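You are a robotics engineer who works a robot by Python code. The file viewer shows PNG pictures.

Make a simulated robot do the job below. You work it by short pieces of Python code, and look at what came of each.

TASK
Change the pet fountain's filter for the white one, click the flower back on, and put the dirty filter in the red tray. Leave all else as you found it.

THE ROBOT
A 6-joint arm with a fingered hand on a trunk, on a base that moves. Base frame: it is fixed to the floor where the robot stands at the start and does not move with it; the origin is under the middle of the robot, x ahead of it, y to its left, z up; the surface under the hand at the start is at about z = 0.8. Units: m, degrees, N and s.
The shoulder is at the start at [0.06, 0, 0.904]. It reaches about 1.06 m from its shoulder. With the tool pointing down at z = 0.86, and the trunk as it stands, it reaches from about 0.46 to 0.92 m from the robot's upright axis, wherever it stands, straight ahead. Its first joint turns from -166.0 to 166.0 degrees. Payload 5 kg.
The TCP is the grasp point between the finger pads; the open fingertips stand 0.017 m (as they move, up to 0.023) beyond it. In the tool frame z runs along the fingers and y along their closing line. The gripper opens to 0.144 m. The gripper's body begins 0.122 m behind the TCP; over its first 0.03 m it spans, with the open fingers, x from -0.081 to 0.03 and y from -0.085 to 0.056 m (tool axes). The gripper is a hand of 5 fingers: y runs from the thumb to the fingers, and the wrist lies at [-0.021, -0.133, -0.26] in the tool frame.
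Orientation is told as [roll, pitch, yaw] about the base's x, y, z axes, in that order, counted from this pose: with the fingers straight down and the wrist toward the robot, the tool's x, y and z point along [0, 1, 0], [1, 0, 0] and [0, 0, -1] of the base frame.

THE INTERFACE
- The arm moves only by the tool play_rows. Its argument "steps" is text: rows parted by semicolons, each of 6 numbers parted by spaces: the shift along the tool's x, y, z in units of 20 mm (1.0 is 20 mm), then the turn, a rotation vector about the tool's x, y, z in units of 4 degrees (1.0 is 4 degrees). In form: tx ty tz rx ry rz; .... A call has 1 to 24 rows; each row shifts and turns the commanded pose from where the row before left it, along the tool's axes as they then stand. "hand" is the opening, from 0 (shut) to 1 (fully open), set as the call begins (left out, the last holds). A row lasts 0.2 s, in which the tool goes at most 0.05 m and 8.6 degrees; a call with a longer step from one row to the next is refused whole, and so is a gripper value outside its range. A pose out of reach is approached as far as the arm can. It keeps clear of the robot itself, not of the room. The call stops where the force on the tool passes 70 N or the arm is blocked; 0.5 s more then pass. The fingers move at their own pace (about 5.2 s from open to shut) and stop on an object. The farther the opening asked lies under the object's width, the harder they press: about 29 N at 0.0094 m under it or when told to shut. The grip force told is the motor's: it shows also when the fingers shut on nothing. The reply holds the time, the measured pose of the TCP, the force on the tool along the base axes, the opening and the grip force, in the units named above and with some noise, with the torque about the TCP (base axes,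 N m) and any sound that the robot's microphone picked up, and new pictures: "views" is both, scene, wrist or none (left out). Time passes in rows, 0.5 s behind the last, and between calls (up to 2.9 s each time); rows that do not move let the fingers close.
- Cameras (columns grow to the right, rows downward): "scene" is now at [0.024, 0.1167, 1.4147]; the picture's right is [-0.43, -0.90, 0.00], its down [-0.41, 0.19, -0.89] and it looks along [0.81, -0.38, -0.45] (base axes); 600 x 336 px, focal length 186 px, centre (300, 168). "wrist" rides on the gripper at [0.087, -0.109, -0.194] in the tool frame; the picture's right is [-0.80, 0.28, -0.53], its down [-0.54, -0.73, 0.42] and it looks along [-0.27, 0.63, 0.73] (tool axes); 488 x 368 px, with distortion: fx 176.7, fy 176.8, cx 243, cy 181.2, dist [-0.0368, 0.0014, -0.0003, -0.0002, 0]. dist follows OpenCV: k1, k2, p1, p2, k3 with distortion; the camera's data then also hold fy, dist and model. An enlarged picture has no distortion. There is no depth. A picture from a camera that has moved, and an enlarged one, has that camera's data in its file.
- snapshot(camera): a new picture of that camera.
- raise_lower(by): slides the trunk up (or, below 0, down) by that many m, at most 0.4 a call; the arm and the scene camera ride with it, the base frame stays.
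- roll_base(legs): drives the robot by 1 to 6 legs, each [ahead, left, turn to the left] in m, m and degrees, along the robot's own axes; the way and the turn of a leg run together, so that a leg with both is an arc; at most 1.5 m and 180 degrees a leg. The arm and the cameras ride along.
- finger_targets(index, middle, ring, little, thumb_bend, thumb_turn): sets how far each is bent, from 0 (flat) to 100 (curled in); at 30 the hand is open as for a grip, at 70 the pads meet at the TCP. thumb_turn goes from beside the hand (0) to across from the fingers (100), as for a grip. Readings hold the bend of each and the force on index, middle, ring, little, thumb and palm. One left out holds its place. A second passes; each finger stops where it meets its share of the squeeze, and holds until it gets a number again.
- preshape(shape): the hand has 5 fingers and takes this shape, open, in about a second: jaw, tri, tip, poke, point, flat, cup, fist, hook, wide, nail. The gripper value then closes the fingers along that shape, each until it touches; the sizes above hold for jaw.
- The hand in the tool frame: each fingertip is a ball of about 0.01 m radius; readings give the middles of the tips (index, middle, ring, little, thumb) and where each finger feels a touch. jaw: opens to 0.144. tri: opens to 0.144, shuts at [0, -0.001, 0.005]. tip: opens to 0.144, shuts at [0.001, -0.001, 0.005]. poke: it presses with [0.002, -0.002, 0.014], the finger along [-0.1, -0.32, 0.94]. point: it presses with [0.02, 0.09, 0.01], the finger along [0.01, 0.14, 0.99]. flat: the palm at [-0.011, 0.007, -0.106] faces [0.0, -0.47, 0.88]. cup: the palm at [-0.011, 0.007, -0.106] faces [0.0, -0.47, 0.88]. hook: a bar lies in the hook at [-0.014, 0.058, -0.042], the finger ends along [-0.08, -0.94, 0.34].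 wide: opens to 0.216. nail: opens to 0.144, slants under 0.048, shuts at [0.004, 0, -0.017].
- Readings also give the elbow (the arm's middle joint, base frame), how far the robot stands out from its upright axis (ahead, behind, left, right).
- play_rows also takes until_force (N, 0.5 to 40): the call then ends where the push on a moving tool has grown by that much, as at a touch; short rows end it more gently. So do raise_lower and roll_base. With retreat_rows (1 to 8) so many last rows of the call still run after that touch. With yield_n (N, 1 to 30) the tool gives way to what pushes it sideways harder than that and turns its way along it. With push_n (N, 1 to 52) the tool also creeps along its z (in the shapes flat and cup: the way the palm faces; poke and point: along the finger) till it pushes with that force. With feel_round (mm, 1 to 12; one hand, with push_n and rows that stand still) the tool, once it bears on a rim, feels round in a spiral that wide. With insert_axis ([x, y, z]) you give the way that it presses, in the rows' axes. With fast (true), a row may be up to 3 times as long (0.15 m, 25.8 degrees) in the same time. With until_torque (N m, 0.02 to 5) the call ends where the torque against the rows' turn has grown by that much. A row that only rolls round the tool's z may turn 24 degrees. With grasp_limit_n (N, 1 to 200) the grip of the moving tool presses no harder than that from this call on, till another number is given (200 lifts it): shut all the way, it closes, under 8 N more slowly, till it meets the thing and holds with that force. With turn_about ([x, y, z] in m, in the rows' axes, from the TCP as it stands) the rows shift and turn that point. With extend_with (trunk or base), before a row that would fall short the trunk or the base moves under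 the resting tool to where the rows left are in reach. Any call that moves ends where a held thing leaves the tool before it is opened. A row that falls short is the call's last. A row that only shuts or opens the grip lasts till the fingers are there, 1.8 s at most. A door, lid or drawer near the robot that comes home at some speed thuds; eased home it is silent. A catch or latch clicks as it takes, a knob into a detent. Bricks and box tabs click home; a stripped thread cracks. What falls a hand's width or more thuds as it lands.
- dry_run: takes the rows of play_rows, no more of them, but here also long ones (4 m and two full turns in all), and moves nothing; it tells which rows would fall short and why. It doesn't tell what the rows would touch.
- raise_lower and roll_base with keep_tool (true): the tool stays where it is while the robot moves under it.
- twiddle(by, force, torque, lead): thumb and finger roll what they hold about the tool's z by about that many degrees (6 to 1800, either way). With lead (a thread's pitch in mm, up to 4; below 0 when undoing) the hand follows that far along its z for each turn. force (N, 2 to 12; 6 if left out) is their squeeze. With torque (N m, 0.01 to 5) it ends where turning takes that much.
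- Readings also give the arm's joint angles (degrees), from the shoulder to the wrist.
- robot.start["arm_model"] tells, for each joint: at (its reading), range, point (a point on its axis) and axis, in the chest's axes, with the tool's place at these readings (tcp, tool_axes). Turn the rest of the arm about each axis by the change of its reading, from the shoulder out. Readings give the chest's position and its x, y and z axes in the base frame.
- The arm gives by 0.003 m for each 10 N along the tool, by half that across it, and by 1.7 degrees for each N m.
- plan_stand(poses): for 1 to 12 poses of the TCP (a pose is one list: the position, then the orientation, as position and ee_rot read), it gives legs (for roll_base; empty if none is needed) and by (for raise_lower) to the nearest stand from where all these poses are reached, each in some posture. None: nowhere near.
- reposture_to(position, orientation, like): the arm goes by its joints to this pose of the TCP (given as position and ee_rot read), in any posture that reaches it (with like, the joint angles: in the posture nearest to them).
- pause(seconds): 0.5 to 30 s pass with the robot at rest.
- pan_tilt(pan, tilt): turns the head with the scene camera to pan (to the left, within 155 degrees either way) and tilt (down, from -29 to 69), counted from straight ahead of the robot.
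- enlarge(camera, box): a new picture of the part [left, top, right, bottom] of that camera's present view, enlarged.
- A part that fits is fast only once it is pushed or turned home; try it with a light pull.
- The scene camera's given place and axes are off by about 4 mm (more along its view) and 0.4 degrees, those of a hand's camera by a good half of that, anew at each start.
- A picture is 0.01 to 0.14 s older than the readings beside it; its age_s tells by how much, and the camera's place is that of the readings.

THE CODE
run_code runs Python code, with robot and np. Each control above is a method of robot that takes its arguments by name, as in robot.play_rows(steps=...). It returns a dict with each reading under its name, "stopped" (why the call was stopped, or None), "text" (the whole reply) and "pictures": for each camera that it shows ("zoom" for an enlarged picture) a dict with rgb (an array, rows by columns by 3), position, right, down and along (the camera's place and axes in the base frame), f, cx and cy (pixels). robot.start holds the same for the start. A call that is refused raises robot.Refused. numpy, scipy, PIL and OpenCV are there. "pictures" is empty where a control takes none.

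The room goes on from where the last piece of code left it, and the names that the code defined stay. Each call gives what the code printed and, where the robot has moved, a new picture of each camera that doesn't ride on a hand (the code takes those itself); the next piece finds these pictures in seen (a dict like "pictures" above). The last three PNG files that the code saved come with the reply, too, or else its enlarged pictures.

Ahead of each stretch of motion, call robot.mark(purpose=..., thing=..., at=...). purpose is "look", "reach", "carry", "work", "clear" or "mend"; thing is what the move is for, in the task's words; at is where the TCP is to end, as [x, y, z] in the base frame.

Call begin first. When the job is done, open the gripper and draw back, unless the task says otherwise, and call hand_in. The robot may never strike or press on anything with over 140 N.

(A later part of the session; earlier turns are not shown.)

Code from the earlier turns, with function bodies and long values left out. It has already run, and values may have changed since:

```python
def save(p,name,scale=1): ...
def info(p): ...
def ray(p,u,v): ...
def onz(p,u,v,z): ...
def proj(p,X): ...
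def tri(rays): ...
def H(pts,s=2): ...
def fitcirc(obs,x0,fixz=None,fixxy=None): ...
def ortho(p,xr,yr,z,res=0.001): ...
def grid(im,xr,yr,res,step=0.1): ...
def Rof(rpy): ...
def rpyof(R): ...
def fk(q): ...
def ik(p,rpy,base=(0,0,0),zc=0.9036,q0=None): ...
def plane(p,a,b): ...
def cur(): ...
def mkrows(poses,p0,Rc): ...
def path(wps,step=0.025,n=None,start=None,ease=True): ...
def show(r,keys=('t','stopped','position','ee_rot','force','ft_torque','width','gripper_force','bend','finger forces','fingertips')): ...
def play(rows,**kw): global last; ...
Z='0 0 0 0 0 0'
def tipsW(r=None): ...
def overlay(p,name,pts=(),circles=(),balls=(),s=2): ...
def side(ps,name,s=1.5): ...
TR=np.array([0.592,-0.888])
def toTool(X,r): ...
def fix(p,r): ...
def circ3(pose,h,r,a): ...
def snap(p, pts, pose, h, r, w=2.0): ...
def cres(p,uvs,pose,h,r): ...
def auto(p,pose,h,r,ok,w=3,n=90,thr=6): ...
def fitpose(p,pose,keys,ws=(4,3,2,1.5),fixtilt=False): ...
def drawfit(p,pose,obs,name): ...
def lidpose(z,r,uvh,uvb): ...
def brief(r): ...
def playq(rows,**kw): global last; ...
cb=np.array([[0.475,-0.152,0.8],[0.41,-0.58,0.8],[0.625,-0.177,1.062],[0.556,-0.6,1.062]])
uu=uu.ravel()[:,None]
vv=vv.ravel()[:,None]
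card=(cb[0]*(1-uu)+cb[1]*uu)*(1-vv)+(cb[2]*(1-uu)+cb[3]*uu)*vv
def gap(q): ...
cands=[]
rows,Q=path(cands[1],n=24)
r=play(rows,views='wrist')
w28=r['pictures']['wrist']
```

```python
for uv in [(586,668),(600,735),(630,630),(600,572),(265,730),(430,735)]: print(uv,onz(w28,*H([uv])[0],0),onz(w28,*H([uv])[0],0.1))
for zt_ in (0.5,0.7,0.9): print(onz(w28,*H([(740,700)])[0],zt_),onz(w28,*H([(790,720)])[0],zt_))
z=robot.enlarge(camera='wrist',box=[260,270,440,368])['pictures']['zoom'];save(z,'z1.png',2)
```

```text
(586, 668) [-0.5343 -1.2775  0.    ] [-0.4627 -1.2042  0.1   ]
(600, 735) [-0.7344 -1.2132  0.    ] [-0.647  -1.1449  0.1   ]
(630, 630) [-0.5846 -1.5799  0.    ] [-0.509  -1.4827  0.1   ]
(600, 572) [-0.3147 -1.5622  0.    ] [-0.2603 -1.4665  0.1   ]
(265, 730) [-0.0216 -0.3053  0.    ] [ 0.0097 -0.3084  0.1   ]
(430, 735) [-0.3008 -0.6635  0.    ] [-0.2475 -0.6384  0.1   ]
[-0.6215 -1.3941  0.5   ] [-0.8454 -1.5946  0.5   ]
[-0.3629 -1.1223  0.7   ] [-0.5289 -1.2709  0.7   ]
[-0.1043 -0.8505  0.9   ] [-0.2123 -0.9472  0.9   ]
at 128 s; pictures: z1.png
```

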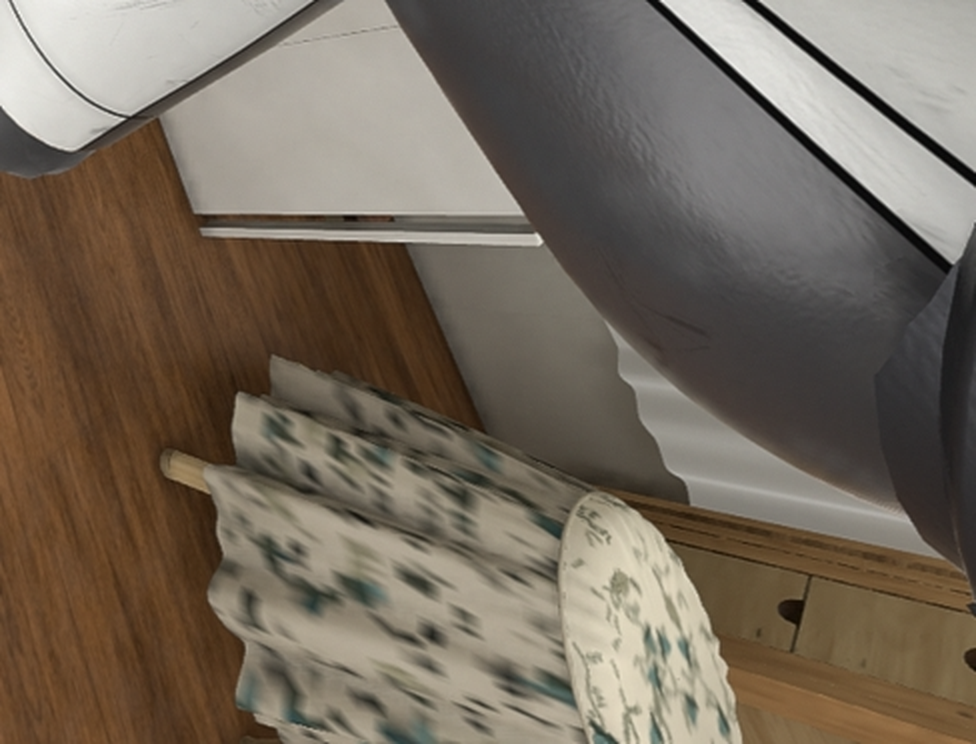

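```python
robot.mark(purpose='carry',thing='dirty filter',at=[TR[0],TR[1],0.825])
last=robot.roll_base(legs=[[0,-0.28,0]]);show(last)
rows,Q=path([[0.52,-0.855,0.97,0,0,-53],[TR[0],TR[1],0.875,0,0,-54]],n=13)
t=robot.dry_run(steps='; '.join(rows+['0 0 2.6 0 0 0']))['text'];print(t,min(gap(q) for q in Q))
if last['stopped'] is None and t.startswith('every'):
    r=play(rows,views='wrist');w29=r['pictures']['wrist'];r29=dict(last)
    zw29=robot.enlarge(camera='wrist',box=[150,170,290,300])['pictures']['zoom'];save(zw29,'z1.png',2)
```

```text
t: 130.1
position: [0.3855, -0.7599, 1.0799]
ee_rot: [0.2, -0.1, -47.9]
force: [-0.3, -0.6, 0.2]
ft_torque: [-0.05, 0.03, -0.03]
width: 0.0457
gripper_force: 15.0
shape: tri
bend: [58.0, 58.0, 100.0, 100.0, 56.0, 100.0]
finger forces: [8.1, 6.4, 0.0, 0.0, 15.2, 0.0]
fingertips: [[0.0129, 0.0308, 0.0058], [-0.0129, 0.0315, 0.0048], [-0.0348, -0.0059, -0.093], [-0.0531, -0.0088, -0.1006], [-0.0002, -0.0367, 0.0041]]
touch: [[0.009, 0.0249, 0.0059], [-0.0089, 0.0253, 0.0056], -, -, [0.0, -0.0292, 0.0038]]
joint angles: [61.1, 1.7, 0.0, 82.2, -10.2, 70.7, -34.6]
elbow: [0.0824, -0.323, 1.2556]
trunk travel left (down, up): [-0.313, 0.277]
robot x, y, heading: [-0.0037, -0.2792, -0.1]
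stands out: [0.452, 0.319, 0.319, 0.565]
chest position: [-0.0005, -0.2802, 0.9037]
chest axes: [[1.0, 0.0, -0.0002], [0.0, 1.0, 0.0004], [0.0002, -0.0004, 1.0]]
head pan, tilt: [-25.2, 26.8]
every row is in reach
fingertips at the last pose, as now bent (base frame): [[0.621, -0.907, 0.815], [0.6, -0.923, 0.816], [0.56, -0.905, 0.914], [0.544, -0.914, 0.921], [0.57, -0.859, 0.818]] 0.15361321660740015
t: 133.9
position: [0.5919, -0.8904, 0.873]
ee_rot: [0.0, 0.3, -54.0]
force: [0.4, 1.5, -1.0]
ft_torque: [0.0, 0.02, 0.01]
width: 0.046
gripper_force: 15.3
shape: tri
bend: [58.0, 58.0, 100.0, 100.0, 56.0, 100.0]
finger forces: [8.0, 7.0, 0.0, 0.0, 15.1, 0.0]
fingertips: [[0.0129, 0.0308, 0.0058], [-0.0129, 0.0315, 0.0048], [-0.0348, -0.0059, -0.093], [-0.0531, -0.0088, -0.1006], [-0.0002, -0.0367, 0.0041]]
touch: [[0.0091, 0.0236, 0.006], [-0.0093, 0.0255, 0.0045], -, -, [-0.0002, -0.0279, 0.0036]]
joint angles: [49.8, 41.3, 0.0, 55.4, -17.8, 54.3, -8.7]
elbow: [0.229, -0.4818, 1.1429]
joints allow a turn about the tool's z of: [50.0, -40.0]
trunk travel left (down, up): [-0.313, 0.277]
robot x, y, heading: [-0.0037, -0.2793, -0.1]
stands out: [0.655, 0.319, 0.319, 0.695]
chest position: [0.002, -0.2807, 0.9034]
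chest axes: [[1.0, 0.0, -0.001], [0.0, 1.0, 0.0013], [0.001, -0.0013, 1.0]]
head pan, tilt: [-25.2, 26.8]
at 134 s; pictures: scene, z1.png
```

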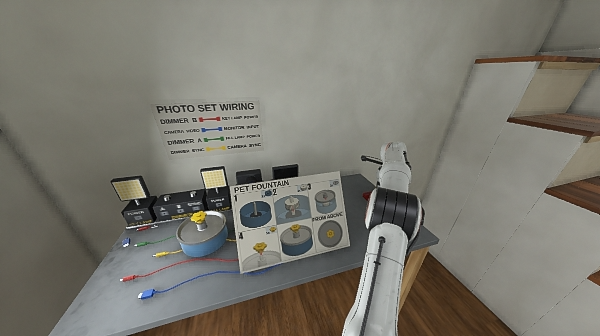

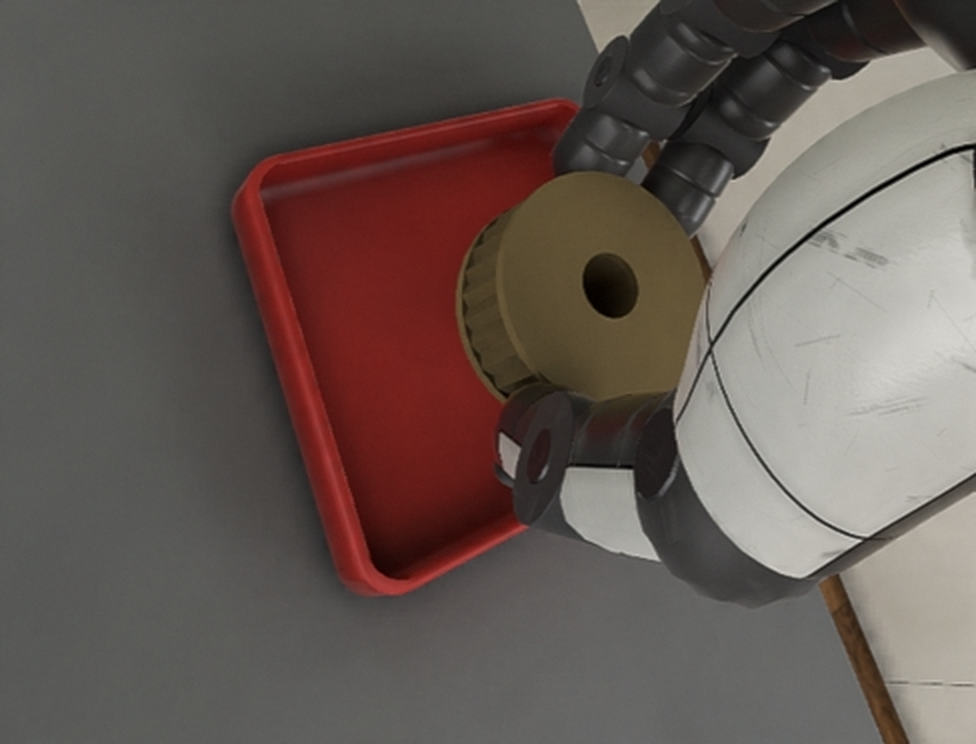

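```python
cs=[onz(zw29,*H([uv])[0],0.818) for uv in [(250,162),(578,96),(378,595)]];print(cs,(cs[1]+cs[2])/2)
```

```text
[array([ 0.6602, -0.847 ,  0.818 ]), array([ 0.6444, -0.9533,  0.818 ]), array([ 0.5527, -0.8309,  0.818 ])] [ 0.5986 -0.8921  0.818 ]
at 134 s; pictures: none, as the robot has not moved
```

```python
TR=np.array([0.5995,-0.8935])
robot.mark(purpose='carry',thing='dirty filter',at=[TR[0],TR[1],0.825])
rows,Q=path([[TR[0],TR[1],0.855,0,0,-54],[TR[0],TR[1],0.838,0,0,-54]],n=6,ease=False)
r=play(rows+['0 0 0.1 0 0 0']*11,until_force=2.5)
z=robot.enlarge(camera='wrist',box=[165,150,315,290])['pictures']['zoom'];save(z,'z1.png',2)
```

```text
t: 137.8
position: [0.5989, -0.8921, 0.8246]
ee_rot: [0.2, 0.1, -53.9]
force: [0.2, -0.1, 1.4]
ft_torque: [-0.04, 0.04, 0.02]
width: 0.0457
gripper_force: 15.0
shape: tri
bend: [58.0, 57.0, 100.0, 100.0, 56.0, 100.0]
finger forces: [8.1, 8.6, 0.0, 0.0, 14.6, 0.1]
fingertips: [[0.0124, 0.0316, 0.006], [-0.0119, 0.0318, 0.0061], [-0.0348, -0.0059, -0.093], [-0.0531, -0.0088, -0.1006], [-0.0002, -0.0358, 0.0041]]
touch: [[0.0093, 0.0245, 0.0049], [-0.0087, 0.0262, 0.0066], -, -, [0.0001, -0.0282, 0.0042]]
joint angles: [49.5, 43.4, 0.0, 58.7, -16.3, 47.5, -5.9]
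elbow: [0.2343, -0.4857, 1.133]
joints allow a turn about the tool's z of: [50.0, -50.0]
trunk travel left (down, up): [-0.314, 0.276]
robot x, y, heading: [-0.0037, -0.2793, -0.1]
stands out: [0.662, 0.319, 0.319, 0.697]
chest position: [0.002, -0.2806, 0.9034]
chest axes: [[1.0, 0.0, -0.001], [0.0, 1.0, 0.0012], [0.001, -0.0012, 1.0]]
head pan, tilt: [-25.2, 26.8]
stopped in row 15: the force on the tool changed by as much as was asked; the commanded pose now lies on the row's line, as far along as the tool got
at 138 s; pictures: scene, z1.png
```

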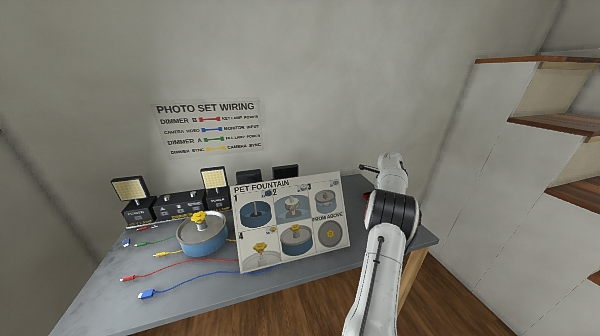

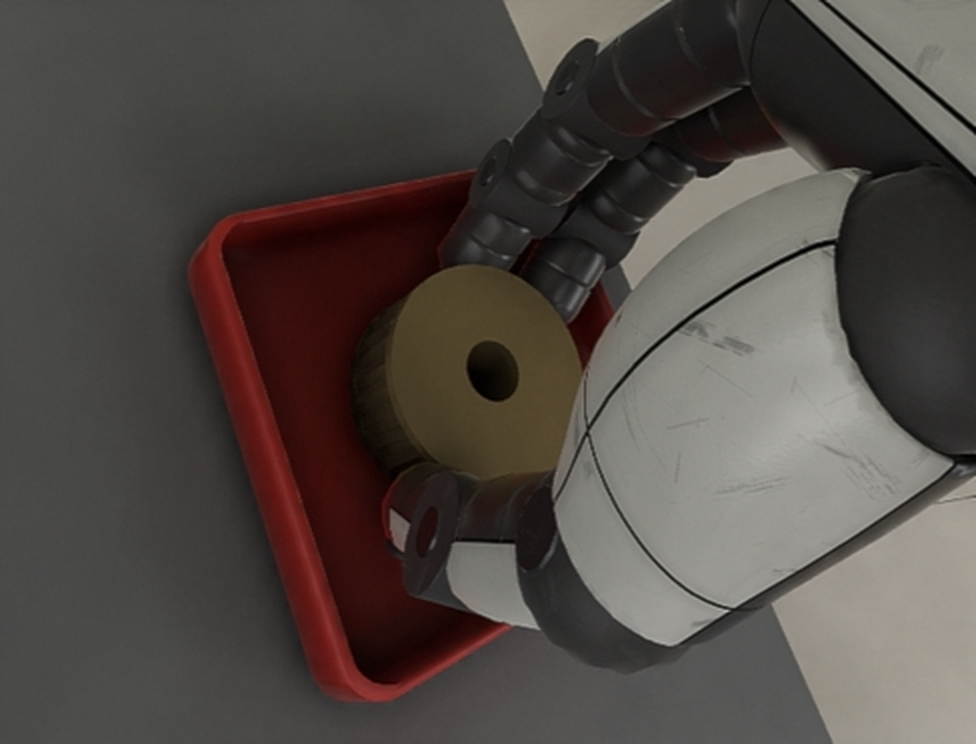

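```python
robot.mark(purpose='clear',thing='dirty filter',at=[0.50,-0.85,0.98])
r=playq([Z]*3,hand=0.44)
r=playq(['0 0 -0.4 0 0 0','0 0 -0.8 0 0 0','0 0 -0.8 0 0 0'])
rows,Q=path([[0.575,-0.882,0.925,0,0,-54],[0.49,-0.85,0.99,0,0,-54]],n=9)
r=play(rows,hand=1.0)
z=robot.enlarge(camera='wrist',box=[130,130,290,280])['pictures']['zoom'];save(z,'z1.png',2)
z=robot.enlarge(camera='scene',box=[170,200,235,262])['pictures']['zoom'];save(z,'z2.png',2)
z=robot.enlarge(camera='scene',box=[60,150,450,336])['pictures']['zoom'];save(z,'z3.png',2)
```

```text
{'t': 139.7, 'stopped': None, 'position': [0.5989, -0.892, 0.8241], 'mean force': [0.15, 0.12, 0.44], 'width': 0.0635} []
{'t': 140.8, 'stopped': None, 'position': [0.5996, -0.8923, 0.8648], 'mean force': None, 'width': 0.0635} []
t: 143.0
position: [0.4902, -0.8504, 0.9891]
ee_rot: [-0.1, -0.3, -53.9]
force: [0.1, -0.3, 0.0]
ft_torque: [-0.02, -0.04, 0.0]
width: 0.1435
gripper_force: 0.1
shape: tri
bend: [30.0, 30.0, 95.0, 96.0, 30.0, 97.0]
finger forces: [0.0, 0.1, 0.0, 0.0, 0.0, 0.0]
fingertips: [[0.0127, 0.0821, 0.0048], [-0.0121, 0.0813, 0.0059], [-0.0351, -0.0098, -0.0787], [-0.051, -0.0124, -0.0888], [0.0001, -0.0822, 0.0033]]
joint angles: [54.8, 21.8, 0.0, 69.2, -15.7, 60.3, -17.2]
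elbow: [0.1555, -0.4146, 1.2147]
joints allow a turn about the tool's z of: [80.0, -60.0]
trunk travel left (down, up): [-0.314, 0.276]
robot x, y, heading: [-0.0037, -0.2793, -0.1]
stands out: [0.565, 0.319, 0.319, 0.673]
chest position: [0.0017, -0.2805, 0.9034]
chest axes: [[1.0, 0.0, -0.0006], [0.0, 1.0, 0.0011], [0.0006, -0.0011, 1.0]]
head pan, tilt: [-25.2, 26.8]
at 143 s; pictures: scene, z1.png, z2.png, z3.png
```

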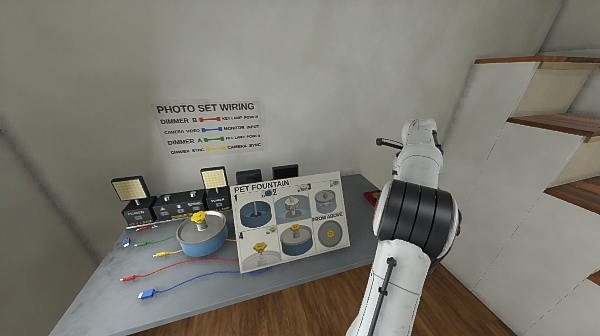

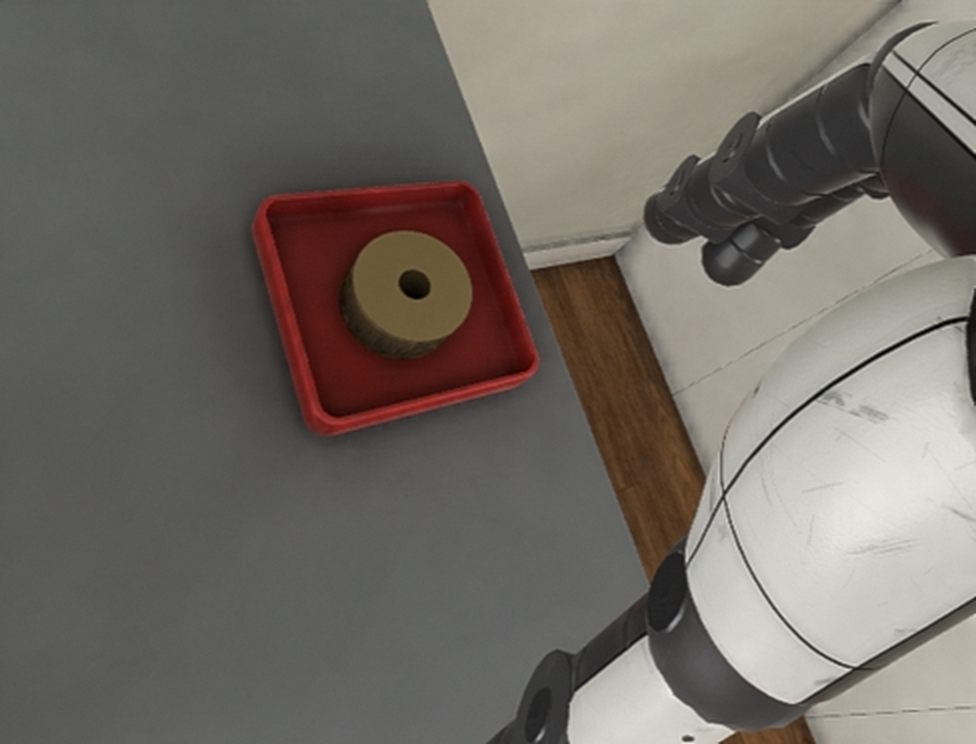

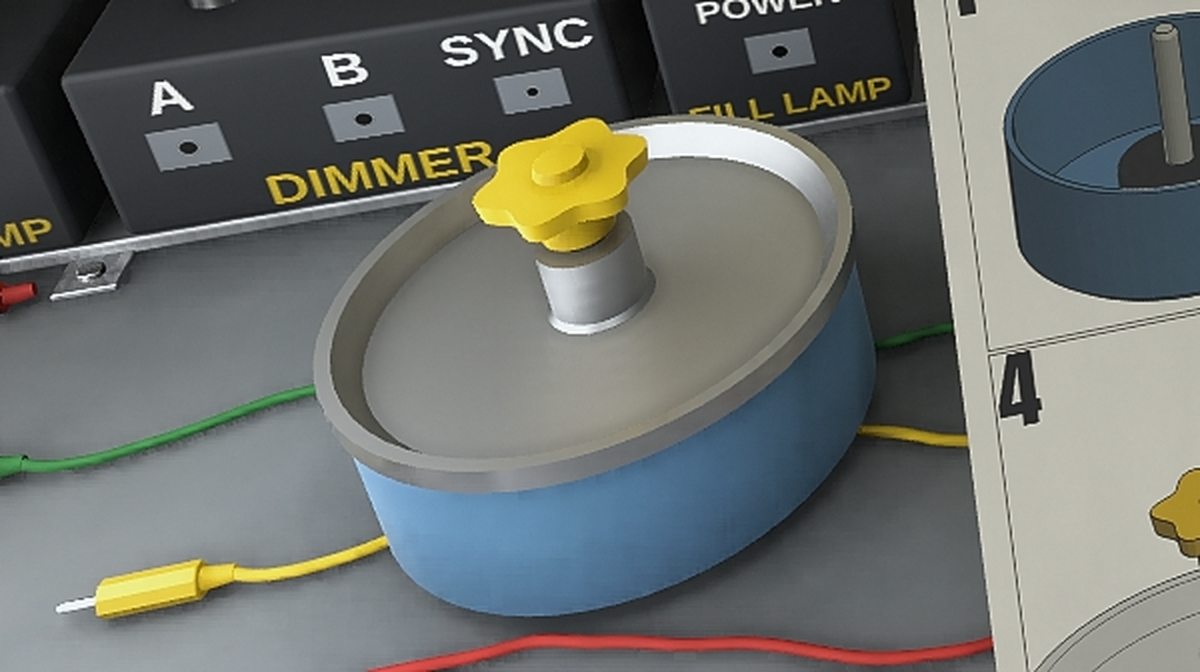

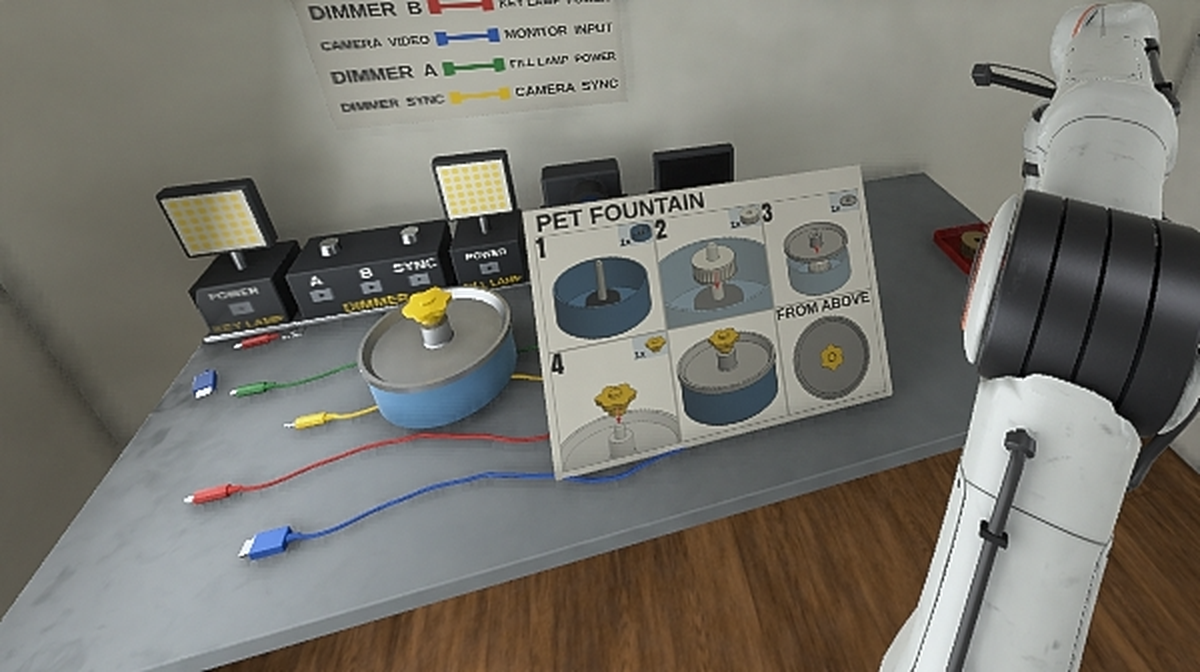

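Request:
hand_in()

```text
Handed in.
```

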